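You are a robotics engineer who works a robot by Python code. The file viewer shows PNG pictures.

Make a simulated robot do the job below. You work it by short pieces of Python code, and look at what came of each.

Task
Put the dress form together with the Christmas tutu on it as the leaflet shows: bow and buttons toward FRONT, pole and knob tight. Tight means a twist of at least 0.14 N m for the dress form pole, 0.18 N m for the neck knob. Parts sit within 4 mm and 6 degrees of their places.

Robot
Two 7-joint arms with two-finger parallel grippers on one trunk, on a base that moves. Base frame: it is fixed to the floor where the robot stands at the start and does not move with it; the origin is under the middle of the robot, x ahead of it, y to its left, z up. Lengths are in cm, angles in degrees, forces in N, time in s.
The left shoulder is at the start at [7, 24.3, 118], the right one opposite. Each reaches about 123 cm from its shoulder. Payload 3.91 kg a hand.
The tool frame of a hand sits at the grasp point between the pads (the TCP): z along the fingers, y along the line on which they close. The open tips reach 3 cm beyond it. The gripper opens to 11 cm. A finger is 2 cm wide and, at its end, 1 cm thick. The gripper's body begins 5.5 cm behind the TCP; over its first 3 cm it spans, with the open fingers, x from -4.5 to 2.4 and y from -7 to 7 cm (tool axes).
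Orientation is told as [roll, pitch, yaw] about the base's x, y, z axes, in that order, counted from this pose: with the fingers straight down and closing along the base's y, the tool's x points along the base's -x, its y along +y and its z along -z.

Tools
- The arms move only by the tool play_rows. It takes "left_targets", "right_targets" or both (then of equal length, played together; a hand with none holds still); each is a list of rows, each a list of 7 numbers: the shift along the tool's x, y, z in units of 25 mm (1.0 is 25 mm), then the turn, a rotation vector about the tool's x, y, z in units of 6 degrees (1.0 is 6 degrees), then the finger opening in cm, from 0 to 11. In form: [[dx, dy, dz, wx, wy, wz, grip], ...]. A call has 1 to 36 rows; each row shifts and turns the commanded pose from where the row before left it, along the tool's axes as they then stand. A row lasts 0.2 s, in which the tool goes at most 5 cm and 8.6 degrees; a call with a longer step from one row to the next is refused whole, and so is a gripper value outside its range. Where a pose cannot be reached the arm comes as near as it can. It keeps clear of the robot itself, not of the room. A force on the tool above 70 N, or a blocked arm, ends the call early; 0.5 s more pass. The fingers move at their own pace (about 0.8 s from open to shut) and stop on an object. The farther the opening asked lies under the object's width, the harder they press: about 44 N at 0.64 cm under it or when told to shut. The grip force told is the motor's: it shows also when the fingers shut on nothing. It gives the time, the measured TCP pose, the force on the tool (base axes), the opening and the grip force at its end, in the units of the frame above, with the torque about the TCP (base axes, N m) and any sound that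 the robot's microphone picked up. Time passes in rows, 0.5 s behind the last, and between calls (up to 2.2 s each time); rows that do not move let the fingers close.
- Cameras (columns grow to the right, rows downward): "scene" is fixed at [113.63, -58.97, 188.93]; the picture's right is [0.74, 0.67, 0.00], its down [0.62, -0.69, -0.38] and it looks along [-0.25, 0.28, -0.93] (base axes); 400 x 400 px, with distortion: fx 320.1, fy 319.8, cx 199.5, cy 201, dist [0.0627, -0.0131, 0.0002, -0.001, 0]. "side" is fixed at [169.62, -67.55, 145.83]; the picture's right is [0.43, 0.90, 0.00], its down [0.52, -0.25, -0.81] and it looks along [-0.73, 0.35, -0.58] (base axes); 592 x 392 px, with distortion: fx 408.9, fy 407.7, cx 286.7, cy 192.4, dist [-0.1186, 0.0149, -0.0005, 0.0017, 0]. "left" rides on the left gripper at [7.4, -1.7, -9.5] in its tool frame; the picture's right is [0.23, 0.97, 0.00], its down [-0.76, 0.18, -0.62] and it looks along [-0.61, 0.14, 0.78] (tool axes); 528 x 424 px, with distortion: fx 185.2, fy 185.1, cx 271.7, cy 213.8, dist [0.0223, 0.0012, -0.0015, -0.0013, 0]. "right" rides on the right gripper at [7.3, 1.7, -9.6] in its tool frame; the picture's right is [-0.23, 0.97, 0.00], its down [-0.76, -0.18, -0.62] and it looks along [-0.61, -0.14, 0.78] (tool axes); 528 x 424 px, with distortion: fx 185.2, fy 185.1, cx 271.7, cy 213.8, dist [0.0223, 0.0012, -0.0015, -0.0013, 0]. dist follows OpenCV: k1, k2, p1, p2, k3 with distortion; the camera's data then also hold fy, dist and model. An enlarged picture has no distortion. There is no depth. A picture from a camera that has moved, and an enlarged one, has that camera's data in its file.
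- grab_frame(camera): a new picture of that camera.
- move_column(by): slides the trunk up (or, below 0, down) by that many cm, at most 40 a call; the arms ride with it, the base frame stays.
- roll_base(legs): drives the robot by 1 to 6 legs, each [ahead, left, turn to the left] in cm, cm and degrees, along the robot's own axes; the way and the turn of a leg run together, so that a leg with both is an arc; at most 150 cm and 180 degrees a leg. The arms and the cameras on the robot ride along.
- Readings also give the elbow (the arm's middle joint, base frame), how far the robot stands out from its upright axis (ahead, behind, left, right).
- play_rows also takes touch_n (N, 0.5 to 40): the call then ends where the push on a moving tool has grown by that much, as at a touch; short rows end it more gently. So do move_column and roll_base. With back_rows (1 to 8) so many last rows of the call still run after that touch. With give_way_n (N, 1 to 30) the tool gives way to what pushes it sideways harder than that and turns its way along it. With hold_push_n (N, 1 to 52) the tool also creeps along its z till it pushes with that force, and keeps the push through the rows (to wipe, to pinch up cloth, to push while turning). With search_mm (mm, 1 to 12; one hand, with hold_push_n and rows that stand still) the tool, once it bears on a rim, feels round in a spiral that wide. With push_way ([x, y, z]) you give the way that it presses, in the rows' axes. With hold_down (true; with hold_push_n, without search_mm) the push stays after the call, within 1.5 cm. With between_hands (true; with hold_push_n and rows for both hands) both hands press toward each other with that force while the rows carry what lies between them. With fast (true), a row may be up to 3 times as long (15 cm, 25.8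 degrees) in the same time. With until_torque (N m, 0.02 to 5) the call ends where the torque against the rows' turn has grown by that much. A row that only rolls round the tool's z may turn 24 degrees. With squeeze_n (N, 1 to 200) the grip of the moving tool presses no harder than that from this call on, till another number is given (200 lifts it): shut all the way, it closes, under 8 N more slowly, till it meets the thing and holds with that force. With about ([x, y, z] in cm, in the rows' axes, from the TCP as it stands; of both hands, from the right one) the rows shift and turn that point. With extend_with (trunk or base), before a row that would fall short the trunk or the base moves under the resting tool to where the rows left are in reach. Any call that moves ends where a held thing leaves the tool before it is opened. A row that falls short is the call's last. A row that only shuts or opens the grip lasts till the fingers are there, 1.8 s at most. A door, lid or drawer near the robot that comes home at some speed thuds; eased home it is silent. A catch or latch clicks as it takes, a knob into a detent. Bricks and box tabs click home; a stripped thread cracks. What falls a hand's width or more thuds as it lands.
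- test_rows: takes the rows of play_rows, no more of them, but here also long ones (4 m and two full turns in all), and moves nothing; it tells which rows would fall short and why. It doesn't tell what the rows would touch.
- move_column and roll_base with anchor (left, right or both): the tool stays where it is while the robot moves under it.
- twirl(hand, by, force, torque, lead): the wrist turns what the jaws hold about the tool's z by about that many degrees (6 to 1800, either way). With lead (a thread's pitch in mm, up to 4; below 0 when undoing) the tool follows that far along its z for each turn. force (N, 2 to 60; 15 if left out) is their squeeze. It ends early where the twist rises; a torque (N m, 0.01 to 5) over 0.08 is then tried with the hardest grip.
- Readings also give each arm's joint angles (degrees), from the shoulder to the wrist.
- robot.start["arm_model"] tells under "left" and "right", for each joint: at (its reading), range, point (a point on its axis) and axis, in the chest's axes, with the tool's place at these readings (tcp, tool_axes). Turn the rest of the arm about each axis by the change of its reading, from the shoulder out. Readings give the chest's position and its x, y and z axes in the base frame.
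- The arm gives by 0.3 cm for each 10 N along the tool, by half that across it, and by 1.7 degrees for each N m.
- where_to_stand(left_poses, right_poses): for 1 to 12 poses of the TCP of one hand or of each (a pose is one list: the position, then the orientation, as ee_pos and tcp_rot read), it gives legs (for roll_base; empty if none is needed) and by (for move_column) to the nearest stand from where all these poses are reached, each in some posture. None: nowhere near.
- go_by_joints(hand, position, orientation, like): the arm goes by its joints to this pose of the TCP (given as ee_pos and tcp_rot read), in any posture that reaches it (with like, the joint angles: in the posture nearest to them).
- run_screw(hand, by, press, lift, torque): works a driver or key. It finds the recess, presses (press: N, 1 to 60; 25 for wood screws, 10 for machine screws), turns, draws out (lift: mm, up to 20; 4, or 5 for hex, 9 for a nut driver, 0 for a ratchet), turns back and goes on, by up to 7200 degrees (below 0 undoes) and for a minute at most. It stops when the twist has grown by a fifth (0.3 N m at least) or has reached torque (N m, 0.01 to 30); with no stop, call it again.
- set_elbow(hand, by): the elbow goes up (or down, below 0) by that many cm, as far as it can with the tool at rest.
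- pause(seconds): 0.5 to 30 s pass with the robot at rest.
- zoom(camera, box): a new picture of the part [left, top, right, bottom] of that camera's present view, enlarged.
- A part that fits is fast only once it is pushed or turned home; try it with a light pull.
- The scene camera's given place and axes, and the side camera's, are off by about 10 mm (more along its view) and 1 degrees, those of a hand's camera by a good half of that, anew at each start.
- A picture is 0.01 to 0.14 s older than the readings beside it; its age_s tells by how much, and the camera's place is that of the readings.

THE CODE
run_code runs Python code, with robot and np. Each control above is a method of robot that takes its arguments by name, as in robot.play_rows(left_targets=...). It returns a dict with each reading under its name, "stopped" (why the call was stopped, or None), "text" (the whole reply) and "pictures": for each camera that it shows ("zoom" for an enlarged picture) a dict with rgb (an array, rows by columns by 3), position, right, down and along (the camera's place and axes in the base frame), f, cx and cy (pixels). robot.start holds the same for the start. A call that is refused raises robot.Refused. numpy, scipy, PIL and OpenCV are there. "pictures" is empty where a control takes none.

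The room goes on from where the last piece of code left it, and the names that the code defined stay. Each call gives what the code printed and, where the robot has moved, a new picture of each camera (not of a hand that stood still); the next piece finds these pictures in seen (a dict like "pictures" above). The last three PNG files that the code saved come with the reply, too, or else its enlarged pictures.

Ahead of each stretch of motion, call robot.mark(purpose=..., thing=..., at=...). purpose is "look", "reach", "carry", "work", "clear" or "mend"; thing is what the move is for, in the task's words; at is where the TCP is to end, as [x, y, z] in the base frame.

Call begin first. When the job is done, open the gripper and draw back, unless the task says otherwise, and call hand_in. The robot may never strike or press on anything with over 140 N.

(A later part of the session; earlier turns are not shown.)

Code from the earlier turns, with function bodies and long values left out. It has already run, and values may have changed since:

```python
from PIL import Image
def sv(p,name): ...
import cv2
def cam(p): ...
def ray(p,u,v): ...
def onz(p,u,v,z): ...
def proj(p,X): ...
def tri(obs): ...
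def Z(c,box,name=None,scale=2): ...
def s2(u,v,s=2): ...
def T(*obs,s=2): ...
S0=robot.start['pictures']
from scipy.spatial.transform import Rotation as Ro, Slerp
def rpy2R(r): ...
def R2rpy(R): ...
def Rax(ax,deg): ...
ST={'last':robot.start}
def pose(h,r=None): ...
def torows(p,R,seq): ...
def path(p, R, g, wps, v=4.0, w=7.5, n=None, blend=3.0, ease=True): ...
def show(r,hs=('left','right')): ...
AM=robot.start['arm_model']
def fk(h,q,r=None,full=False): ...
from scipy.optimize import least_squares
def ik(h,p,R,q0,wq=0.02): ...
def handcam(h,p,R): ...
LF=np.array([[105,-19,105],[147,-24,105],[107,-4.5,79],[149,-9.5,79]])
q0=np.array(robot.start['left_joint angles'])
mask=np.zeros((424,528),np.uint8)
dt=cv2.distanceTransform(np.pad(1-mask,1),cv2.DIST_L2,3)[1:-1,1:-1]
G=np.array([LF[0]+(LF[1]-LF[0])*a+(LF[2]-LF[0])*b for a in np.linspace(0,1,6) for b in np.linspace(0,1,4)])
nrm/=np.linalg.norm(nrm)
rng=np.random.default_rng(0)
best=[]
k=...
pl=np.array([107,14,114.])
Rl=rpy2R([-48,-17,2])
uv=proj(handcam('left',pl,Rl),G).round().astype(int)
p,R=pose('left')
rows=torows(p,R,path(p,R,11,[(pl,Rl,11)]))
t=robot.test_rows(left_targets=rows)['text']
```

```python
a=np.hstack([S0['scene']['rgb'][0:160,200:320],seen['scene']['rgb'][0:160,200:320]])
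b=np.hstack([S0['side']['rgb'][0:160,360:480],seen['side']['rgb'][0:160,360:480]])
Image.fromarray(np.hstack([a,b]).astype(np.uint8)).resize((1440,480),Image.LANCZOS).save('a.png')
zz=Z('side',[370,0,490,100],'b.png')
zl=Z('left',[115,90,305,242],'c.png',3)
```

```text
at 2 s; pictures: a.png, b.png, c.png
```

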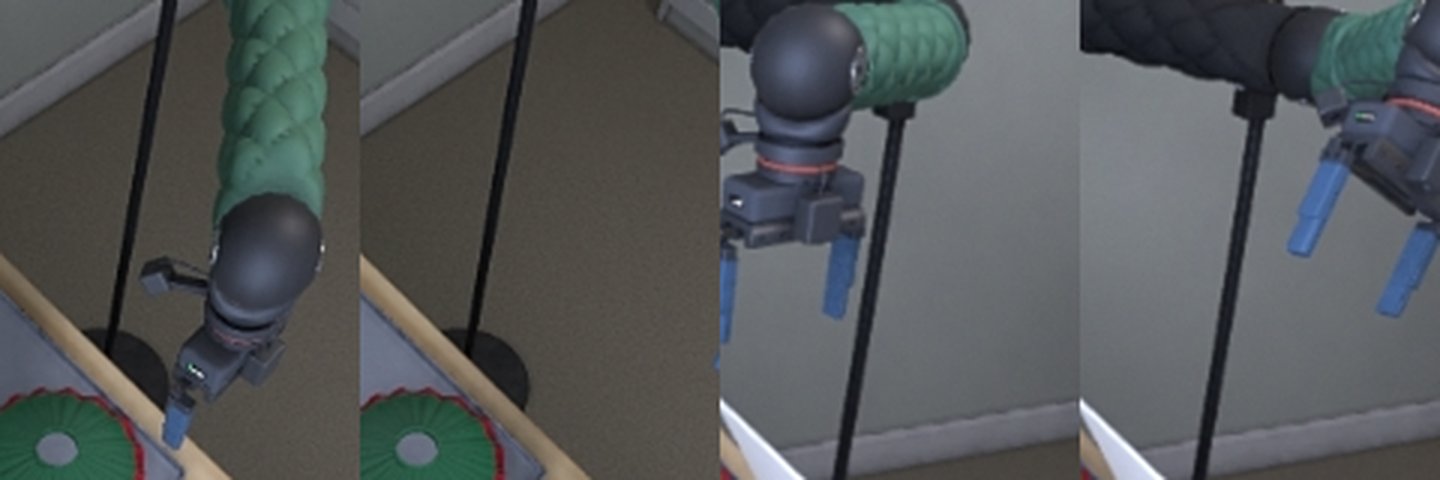

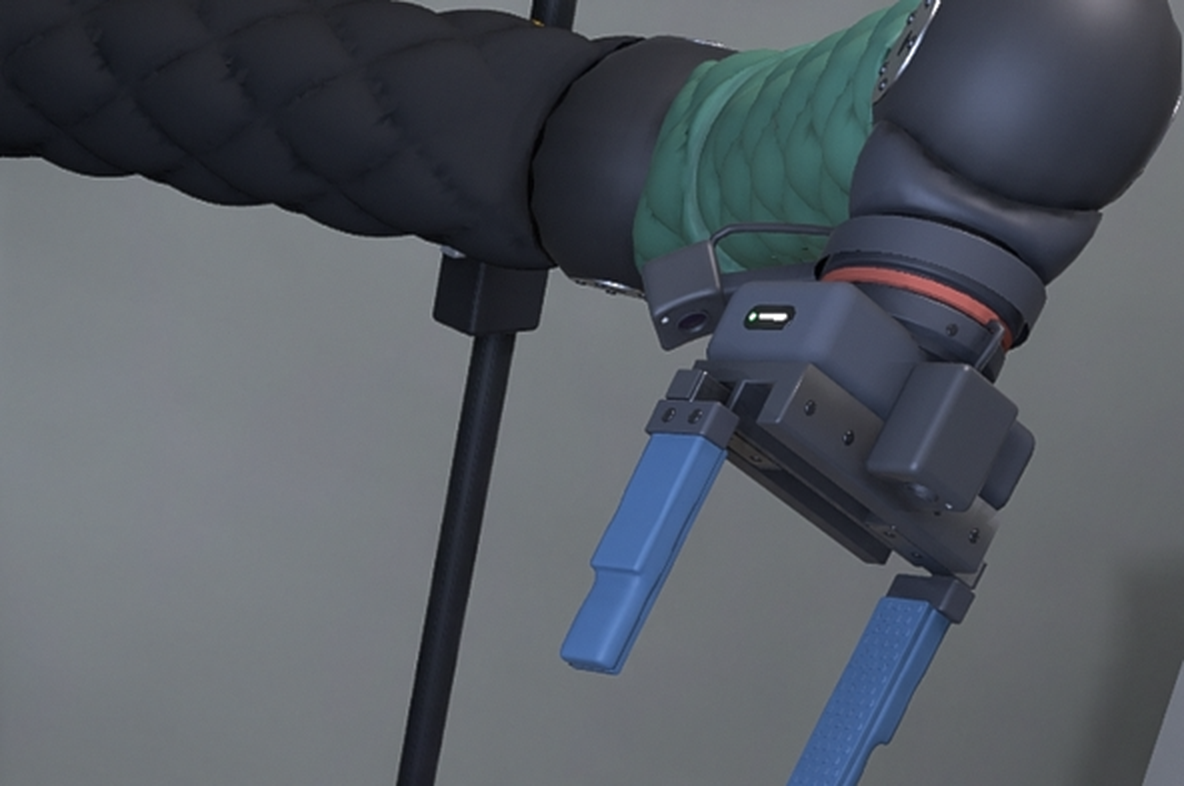

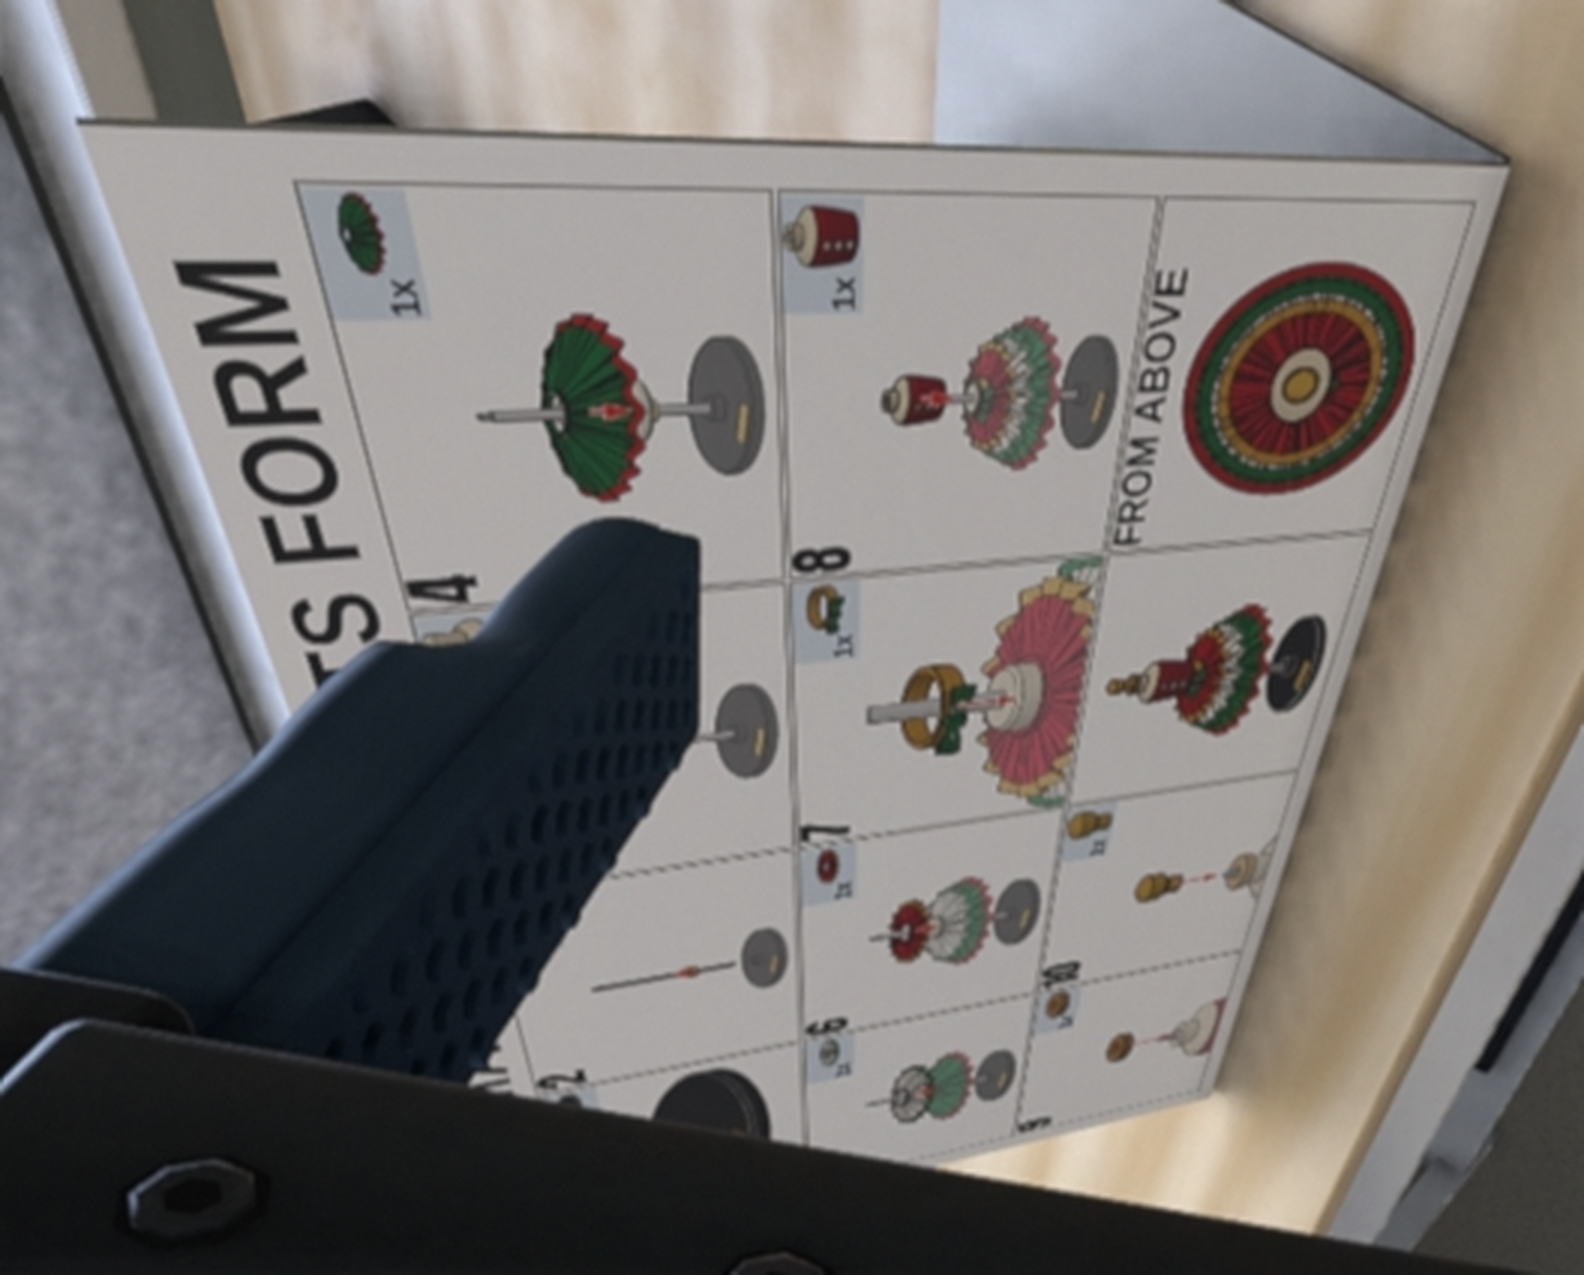

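```python
# homography from leaflet plane (frame corners in the enlarged picture) to an upright view
src=np.array([s2(297,181,3),s2(1474,203,3),s2(1205,1090,3),s2(803,1043,3),s2(1017,1135,3),s2(1163,198,3),s2(775,190,3)])
W,H=400,300
dst=np.array([[4*W,0],[4*W,3*H],[0,3*H],[W,H],[0,2*H],[4*W,2*H],[4*W,H]],float)+[30,120]
Hm,_=cv2.findHomography(src,dst)
def Kof(p): return np.array([[p['f'],0,p['cx']],[0,p['f'],p['cy']],[0,0,1]])
out=np.zeros((1060,1660,3),np.float32);cnt=np.zeros((1060,1660,1),np.float32)
for x in (120,170,215):
  for y in (100,140,175):
    p=Z('left',[x,y,x+88,y+70])
    M=Hm@Kof(zl)@np.linalg.inv(Kof(p))
    out+=cv2.warpPerspective(p['rgb'].astype(np.float32),M,(1660,1060),flags=cv2.INTER_CUBIC)
    cnt+=cv2.warpPerspective(np.ones(p['rgb'].shape[:2],np.float32),M,(1660,1060),flags=cv2.INTER_CUBIC)[...,None]
Image.fromarray(np.clip(out/np.maximum(cnt,.01),0,255).astype(np.uint8)).save('a.png')
```

```text
at 2 s; pictures: a.png
```

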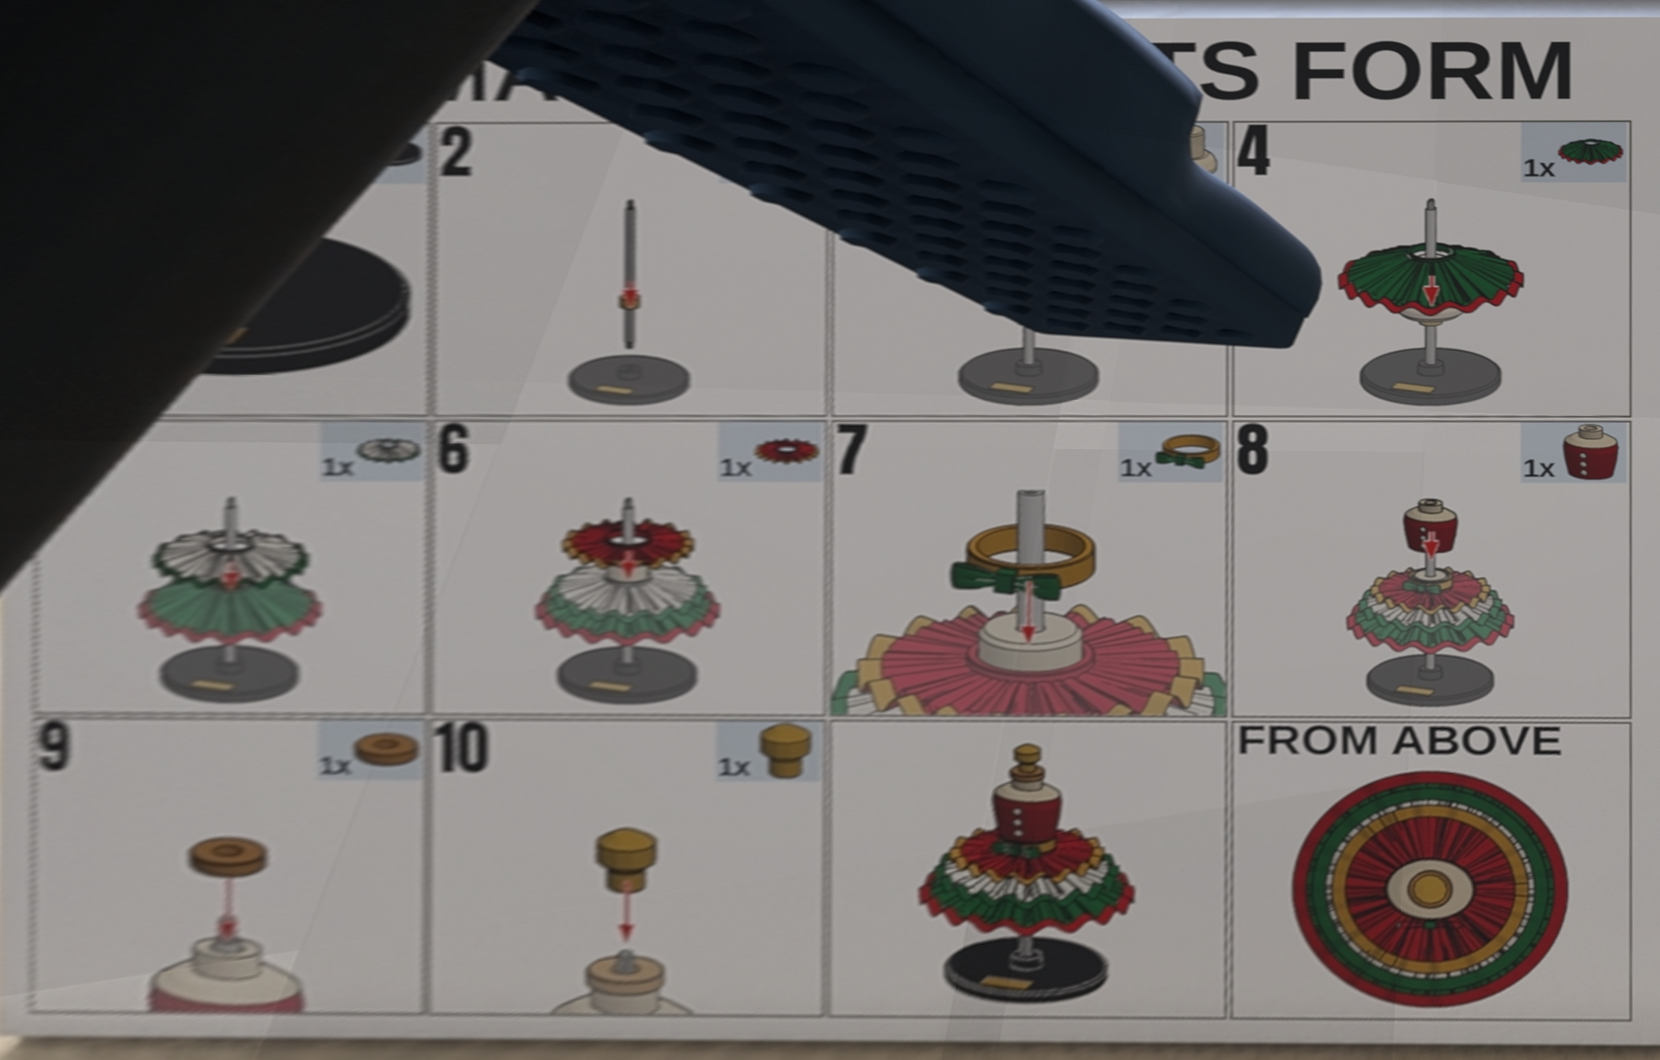

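```python
zs_p=Z('scene',[108,100,188,180],'a.png',3)
zd_p=Z('side',[210,108,309,174],'b.png')
zr_p=Z('right',[385,45,528,160],'c.png')
```

```text
at 2 s; pictures: a.png, b.png, c.png
```

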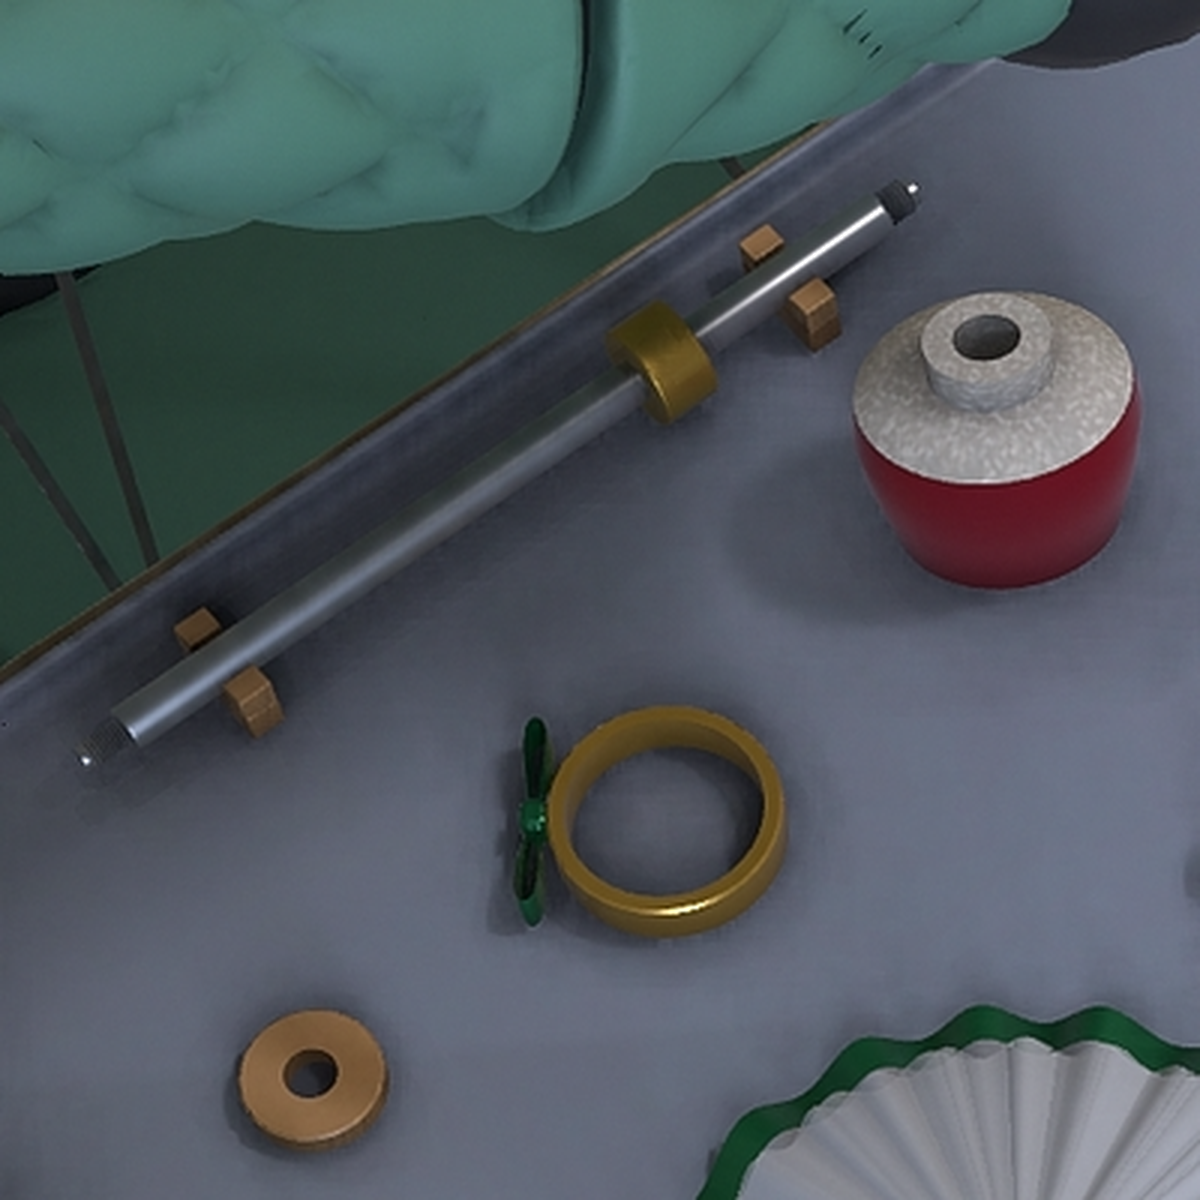

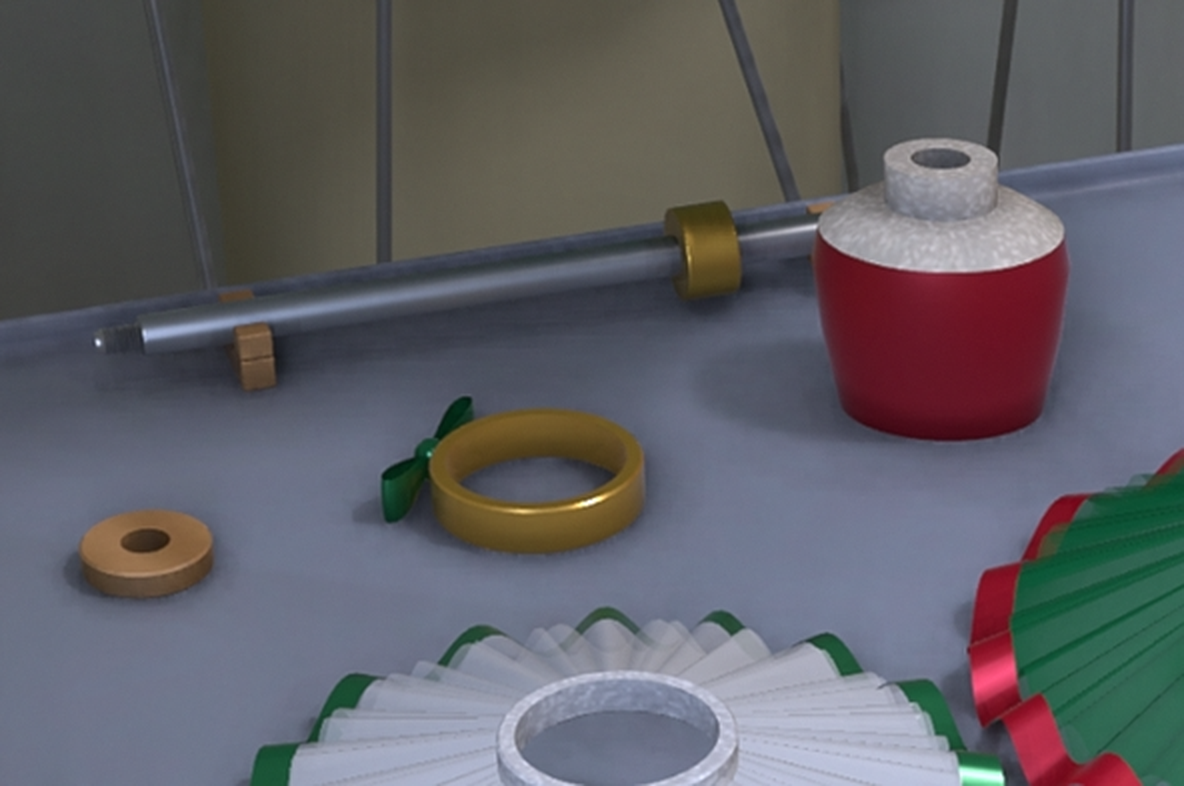

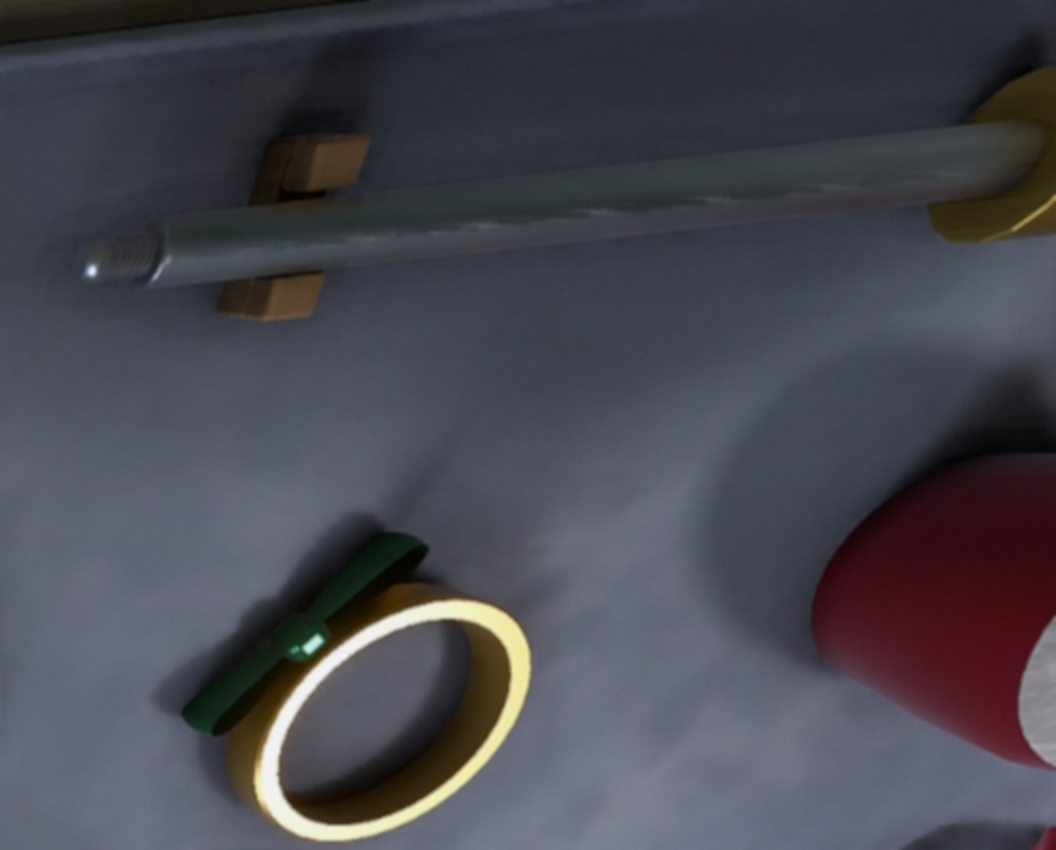

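```python
zs_h=Z('scene',[72,140,139,207],'a.png',3)
zd_h=Z('side',[150,112,249,178],'b.png')
zr_h=Z('right',[275,68,405,172],'c.png')
```

```text
at 2 s; pictures: a.png, b.png, c.png
```

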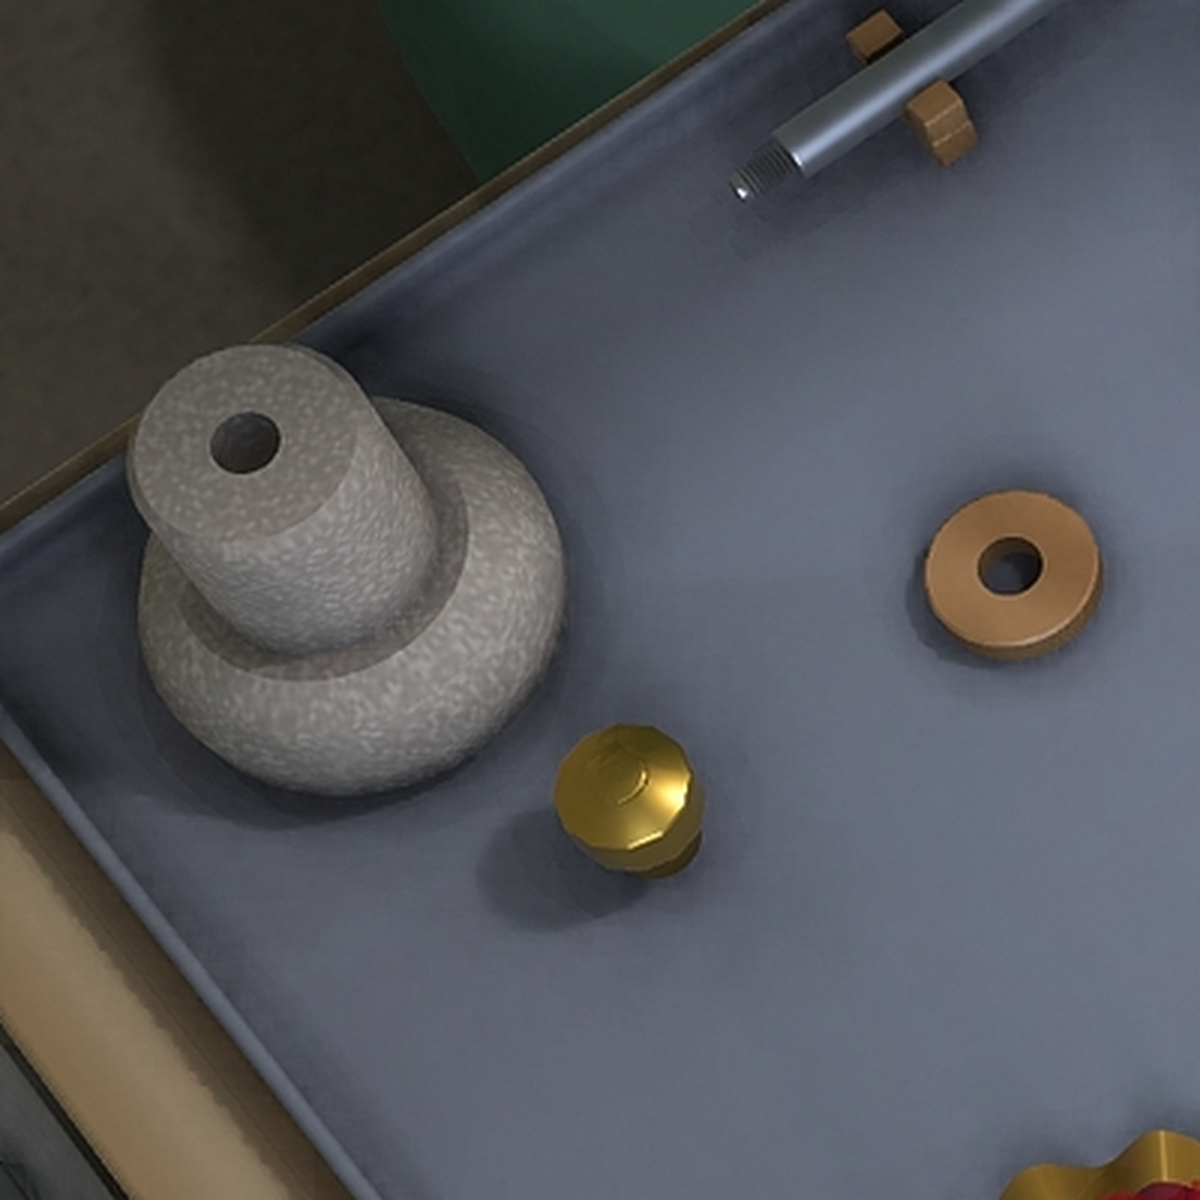

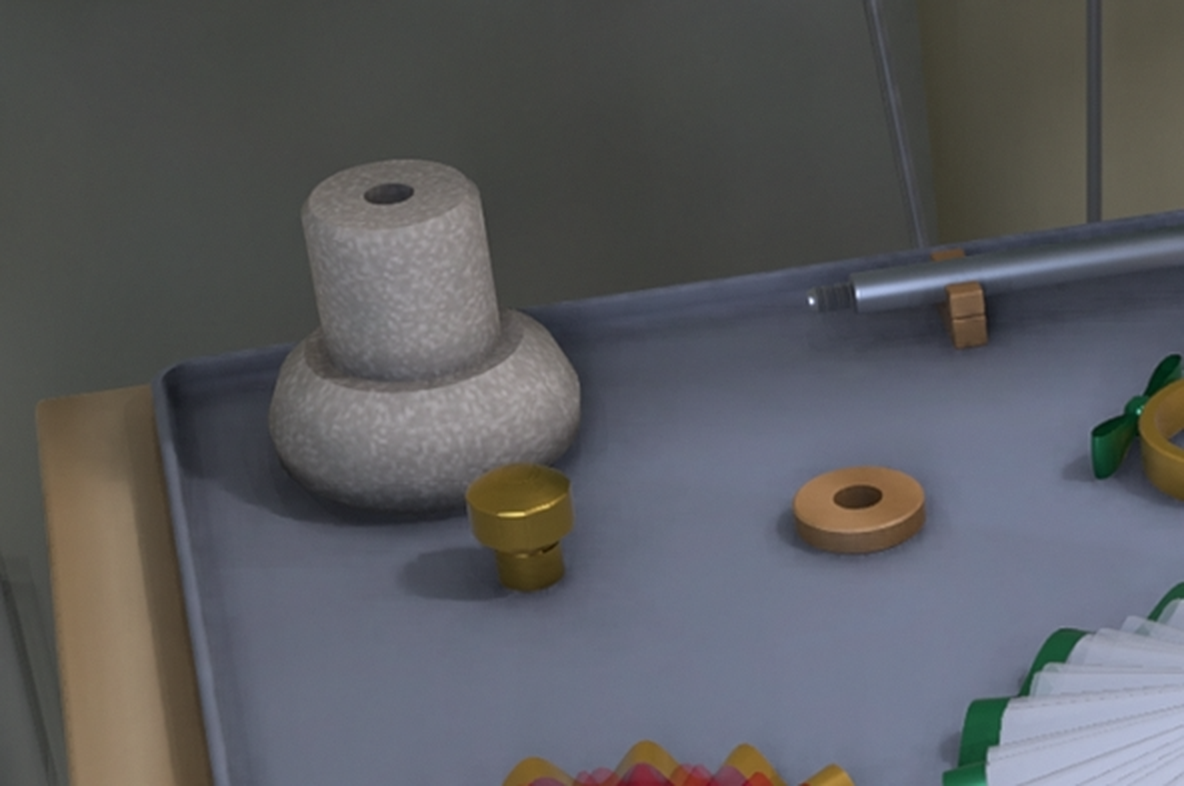

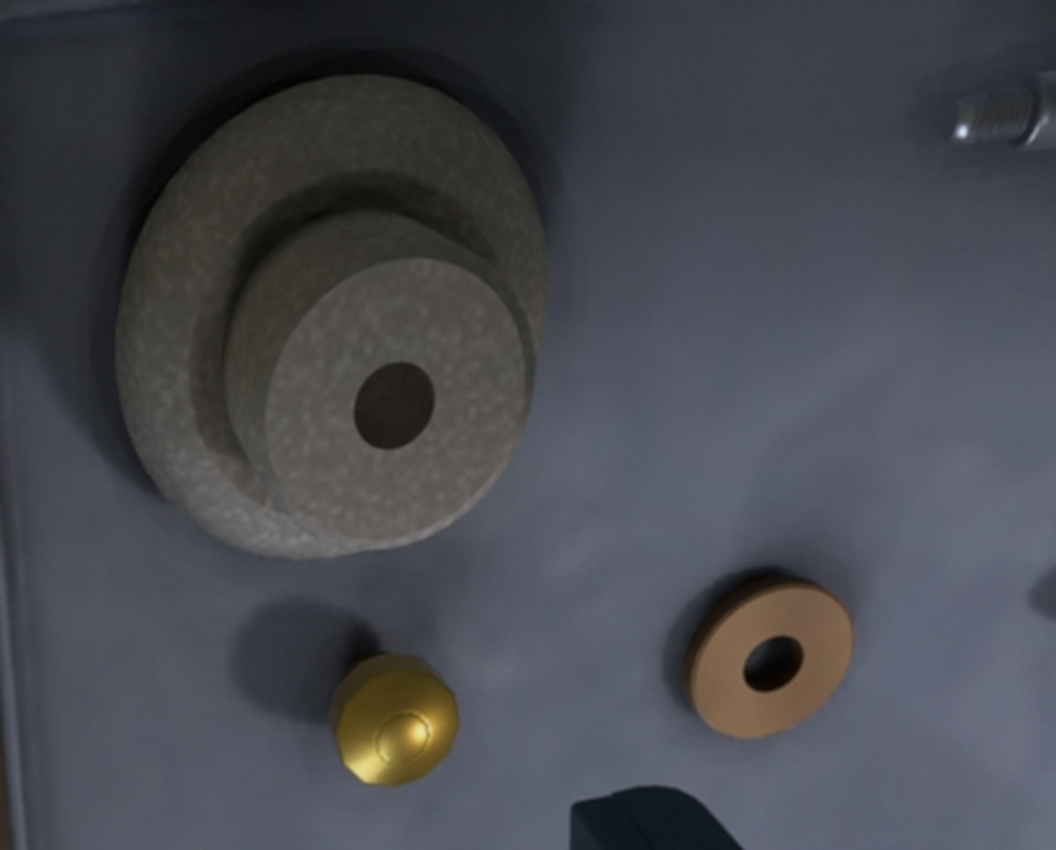

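```python
zd_g=Z('side',[278,130,377,196],'a.png')
zd_w=Z('side',[168,150,298,222],'b.png')
zs_t=Z('scene',[110,120,260,270],'c.png',3)
```

```text
at 2 s; pictures: a.png, b.png, c.png
```

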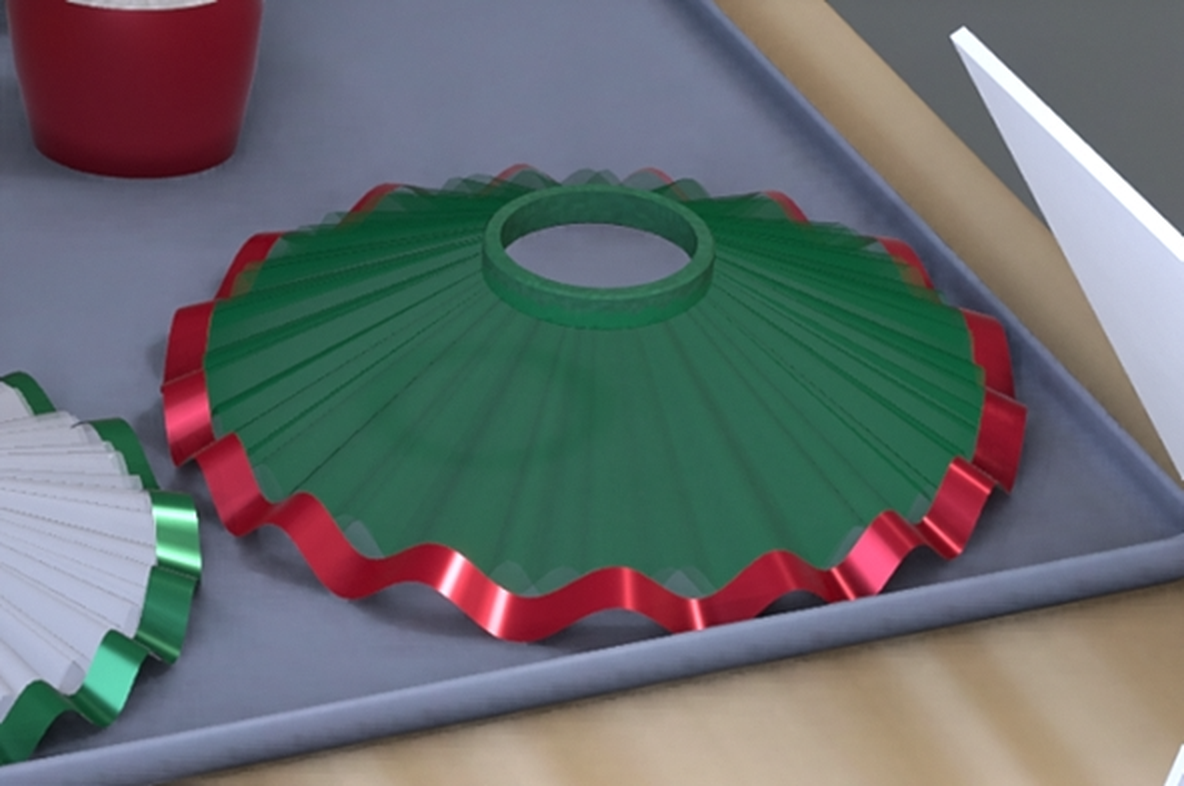

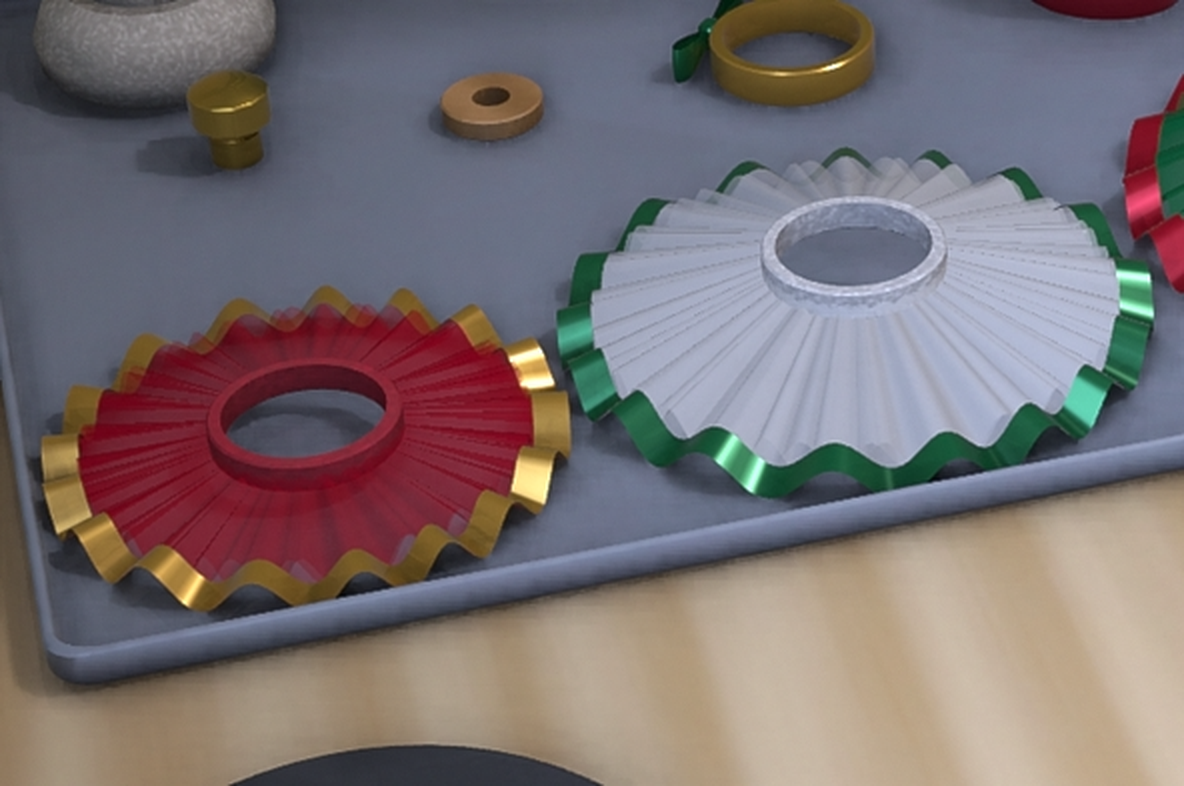

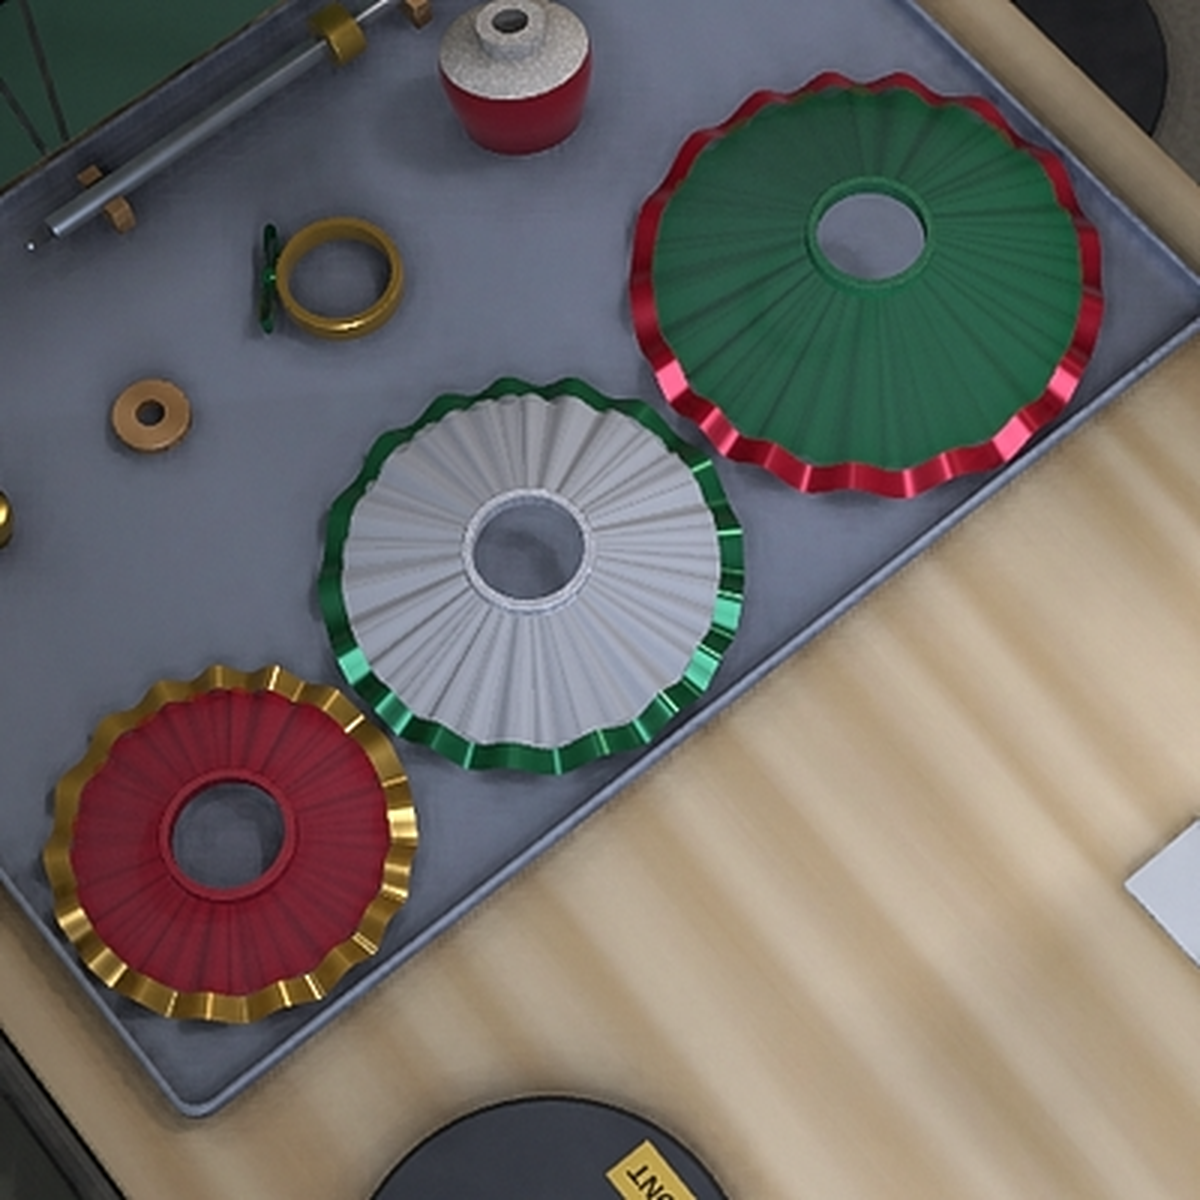

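```python
def mont(ps,name,scale=2):
    ims=[Image.fromarray(np.asarray(p['rgb']).astype(np.uint8)) for p in ps]
    ims=[i.resize((i.width*scale,i.height*scale),Image.LANCZOS) for i in ims]
    W=sum(i.width for i in ims);H=max(i.height for i in ims);o=Image.new('RGB',(W,H));x=0
    for i in ims:o.paste(i,(x,0));x+=i.width
    o.save(name)
fs_r=Z('scene',[5,115,77,187]); fs_l=Z('scene',[300,70,367,137]); mont([fs_r,fs_l],'a.png')
fd_r=Z('side',[98,35,197,101],'b.png'); fd_l=Z('side',[405,45,504,111],'c.png')
P1=ST['last']
```

```text
at 2 s; pictures: a.png, b.png, c.png
```

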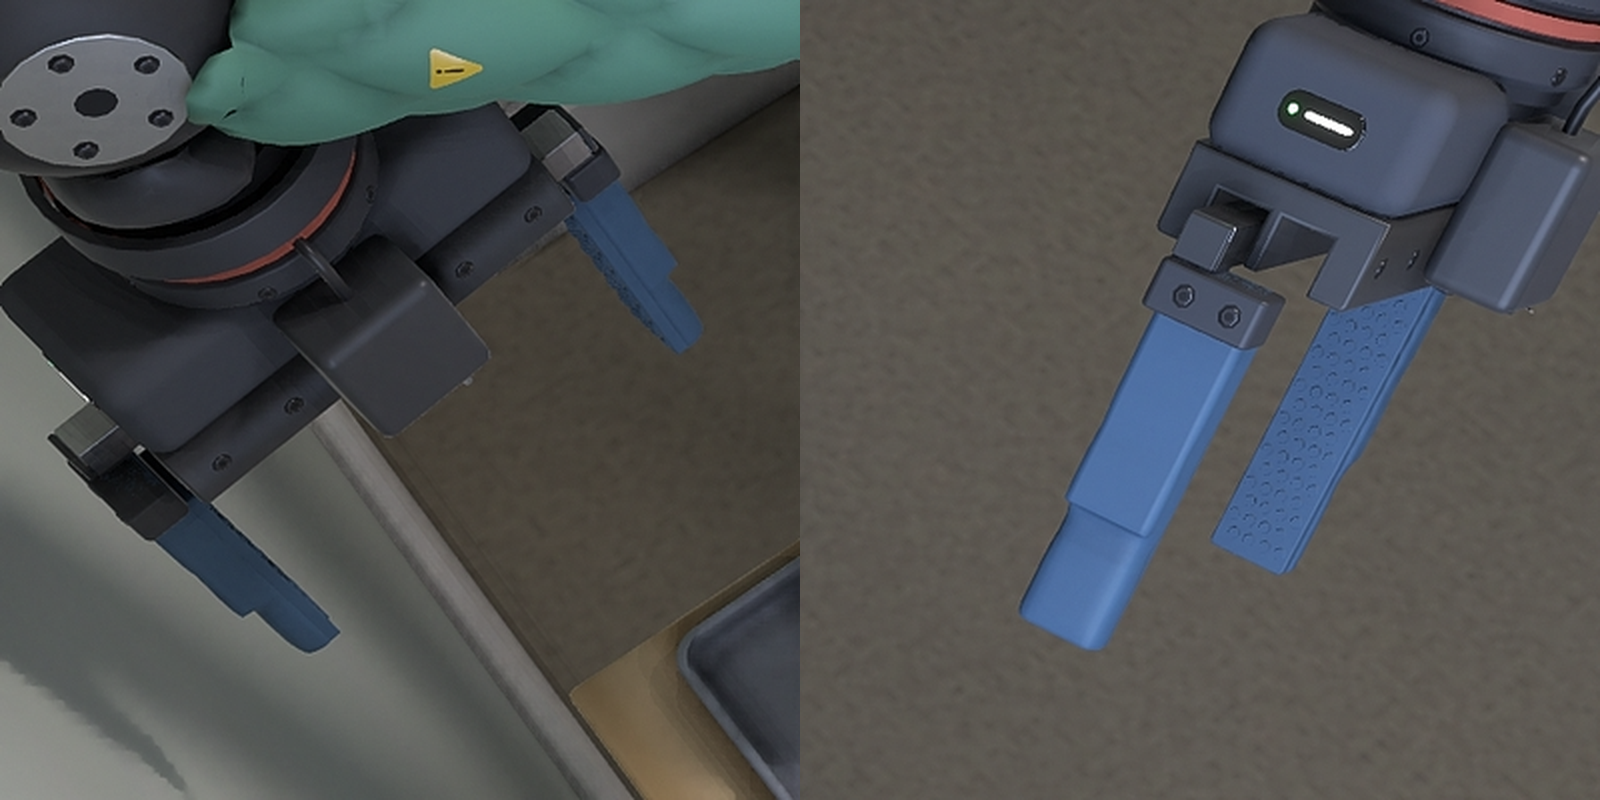

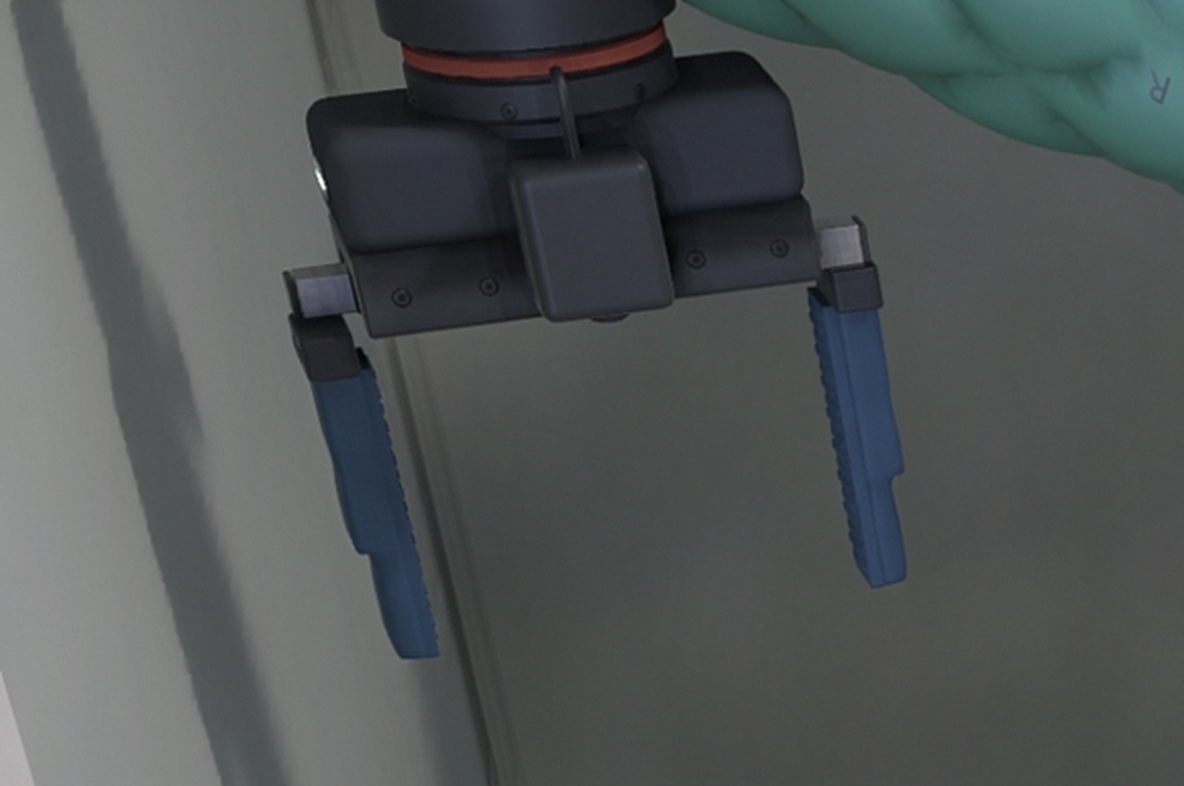

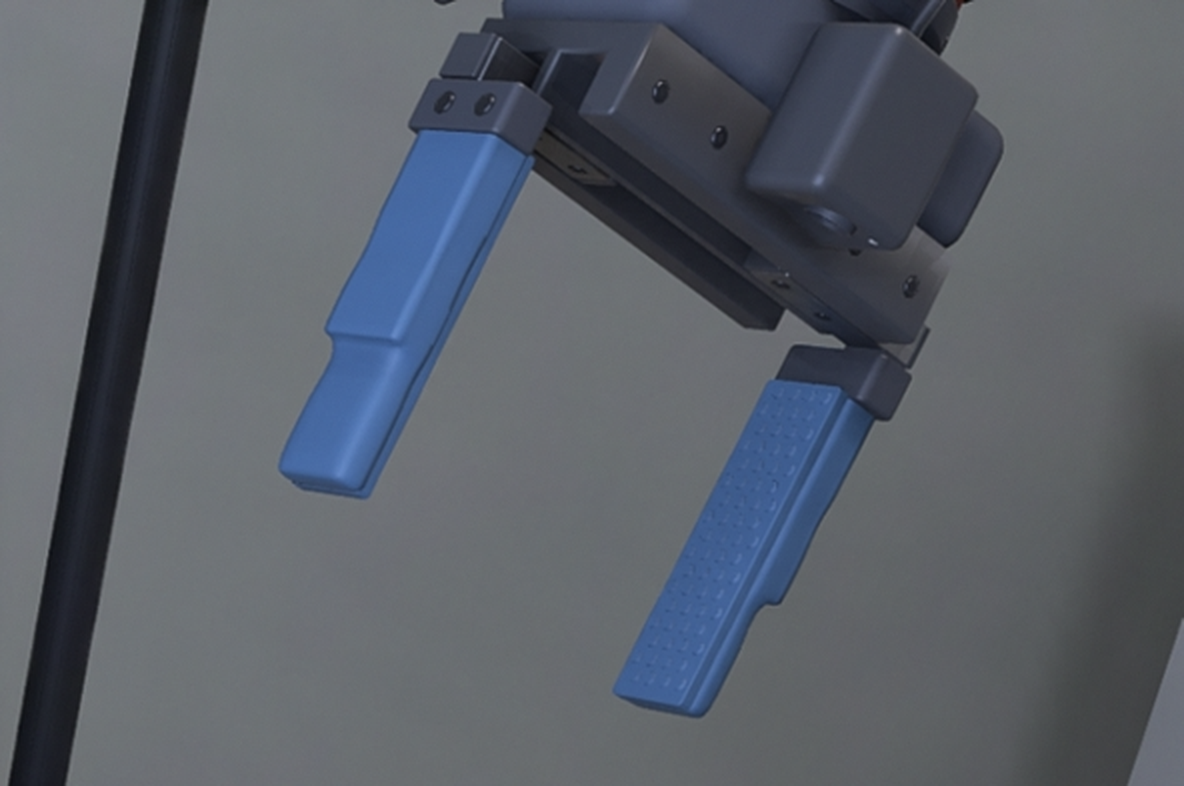

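```python
fr=Z('right',[150,130,410,290],'a.png',3)
fl=Z('left',[135,120,395,280],'b.png',3)
fl2=Z('left',[100,0,200,80],'c.png',2)
print(cam(fr),cam(fl))
```

```text
{'position': array([ 42.12, -53.03, 116.54]), 'right': array([ 0.2281,  0.9736, -0.0012]), 'down': array([ 0.7625, -0.178 ,  0.6221]), 'along': array([ 0.6055, -0.1428, -0.7829]), 'f': 380.1, 'cx': 246.7, 'cy': 219.8, 'age_s': 0.032} {'position': array([ 93.09,  12.13, 119.06]), 'right': array([-0.1137,  0.8225, -0.5572]), 'down': array([0.6571, 0.4829, 0.5788]), 'along': array([ 0.7452, -0.3004, -0.5953]), 'f': 380.5, 'cx': 276.5, 'cy': 240.1, 'age_s': 0.038}
at 2 s; pictures: a.png, b.png, c.png
```

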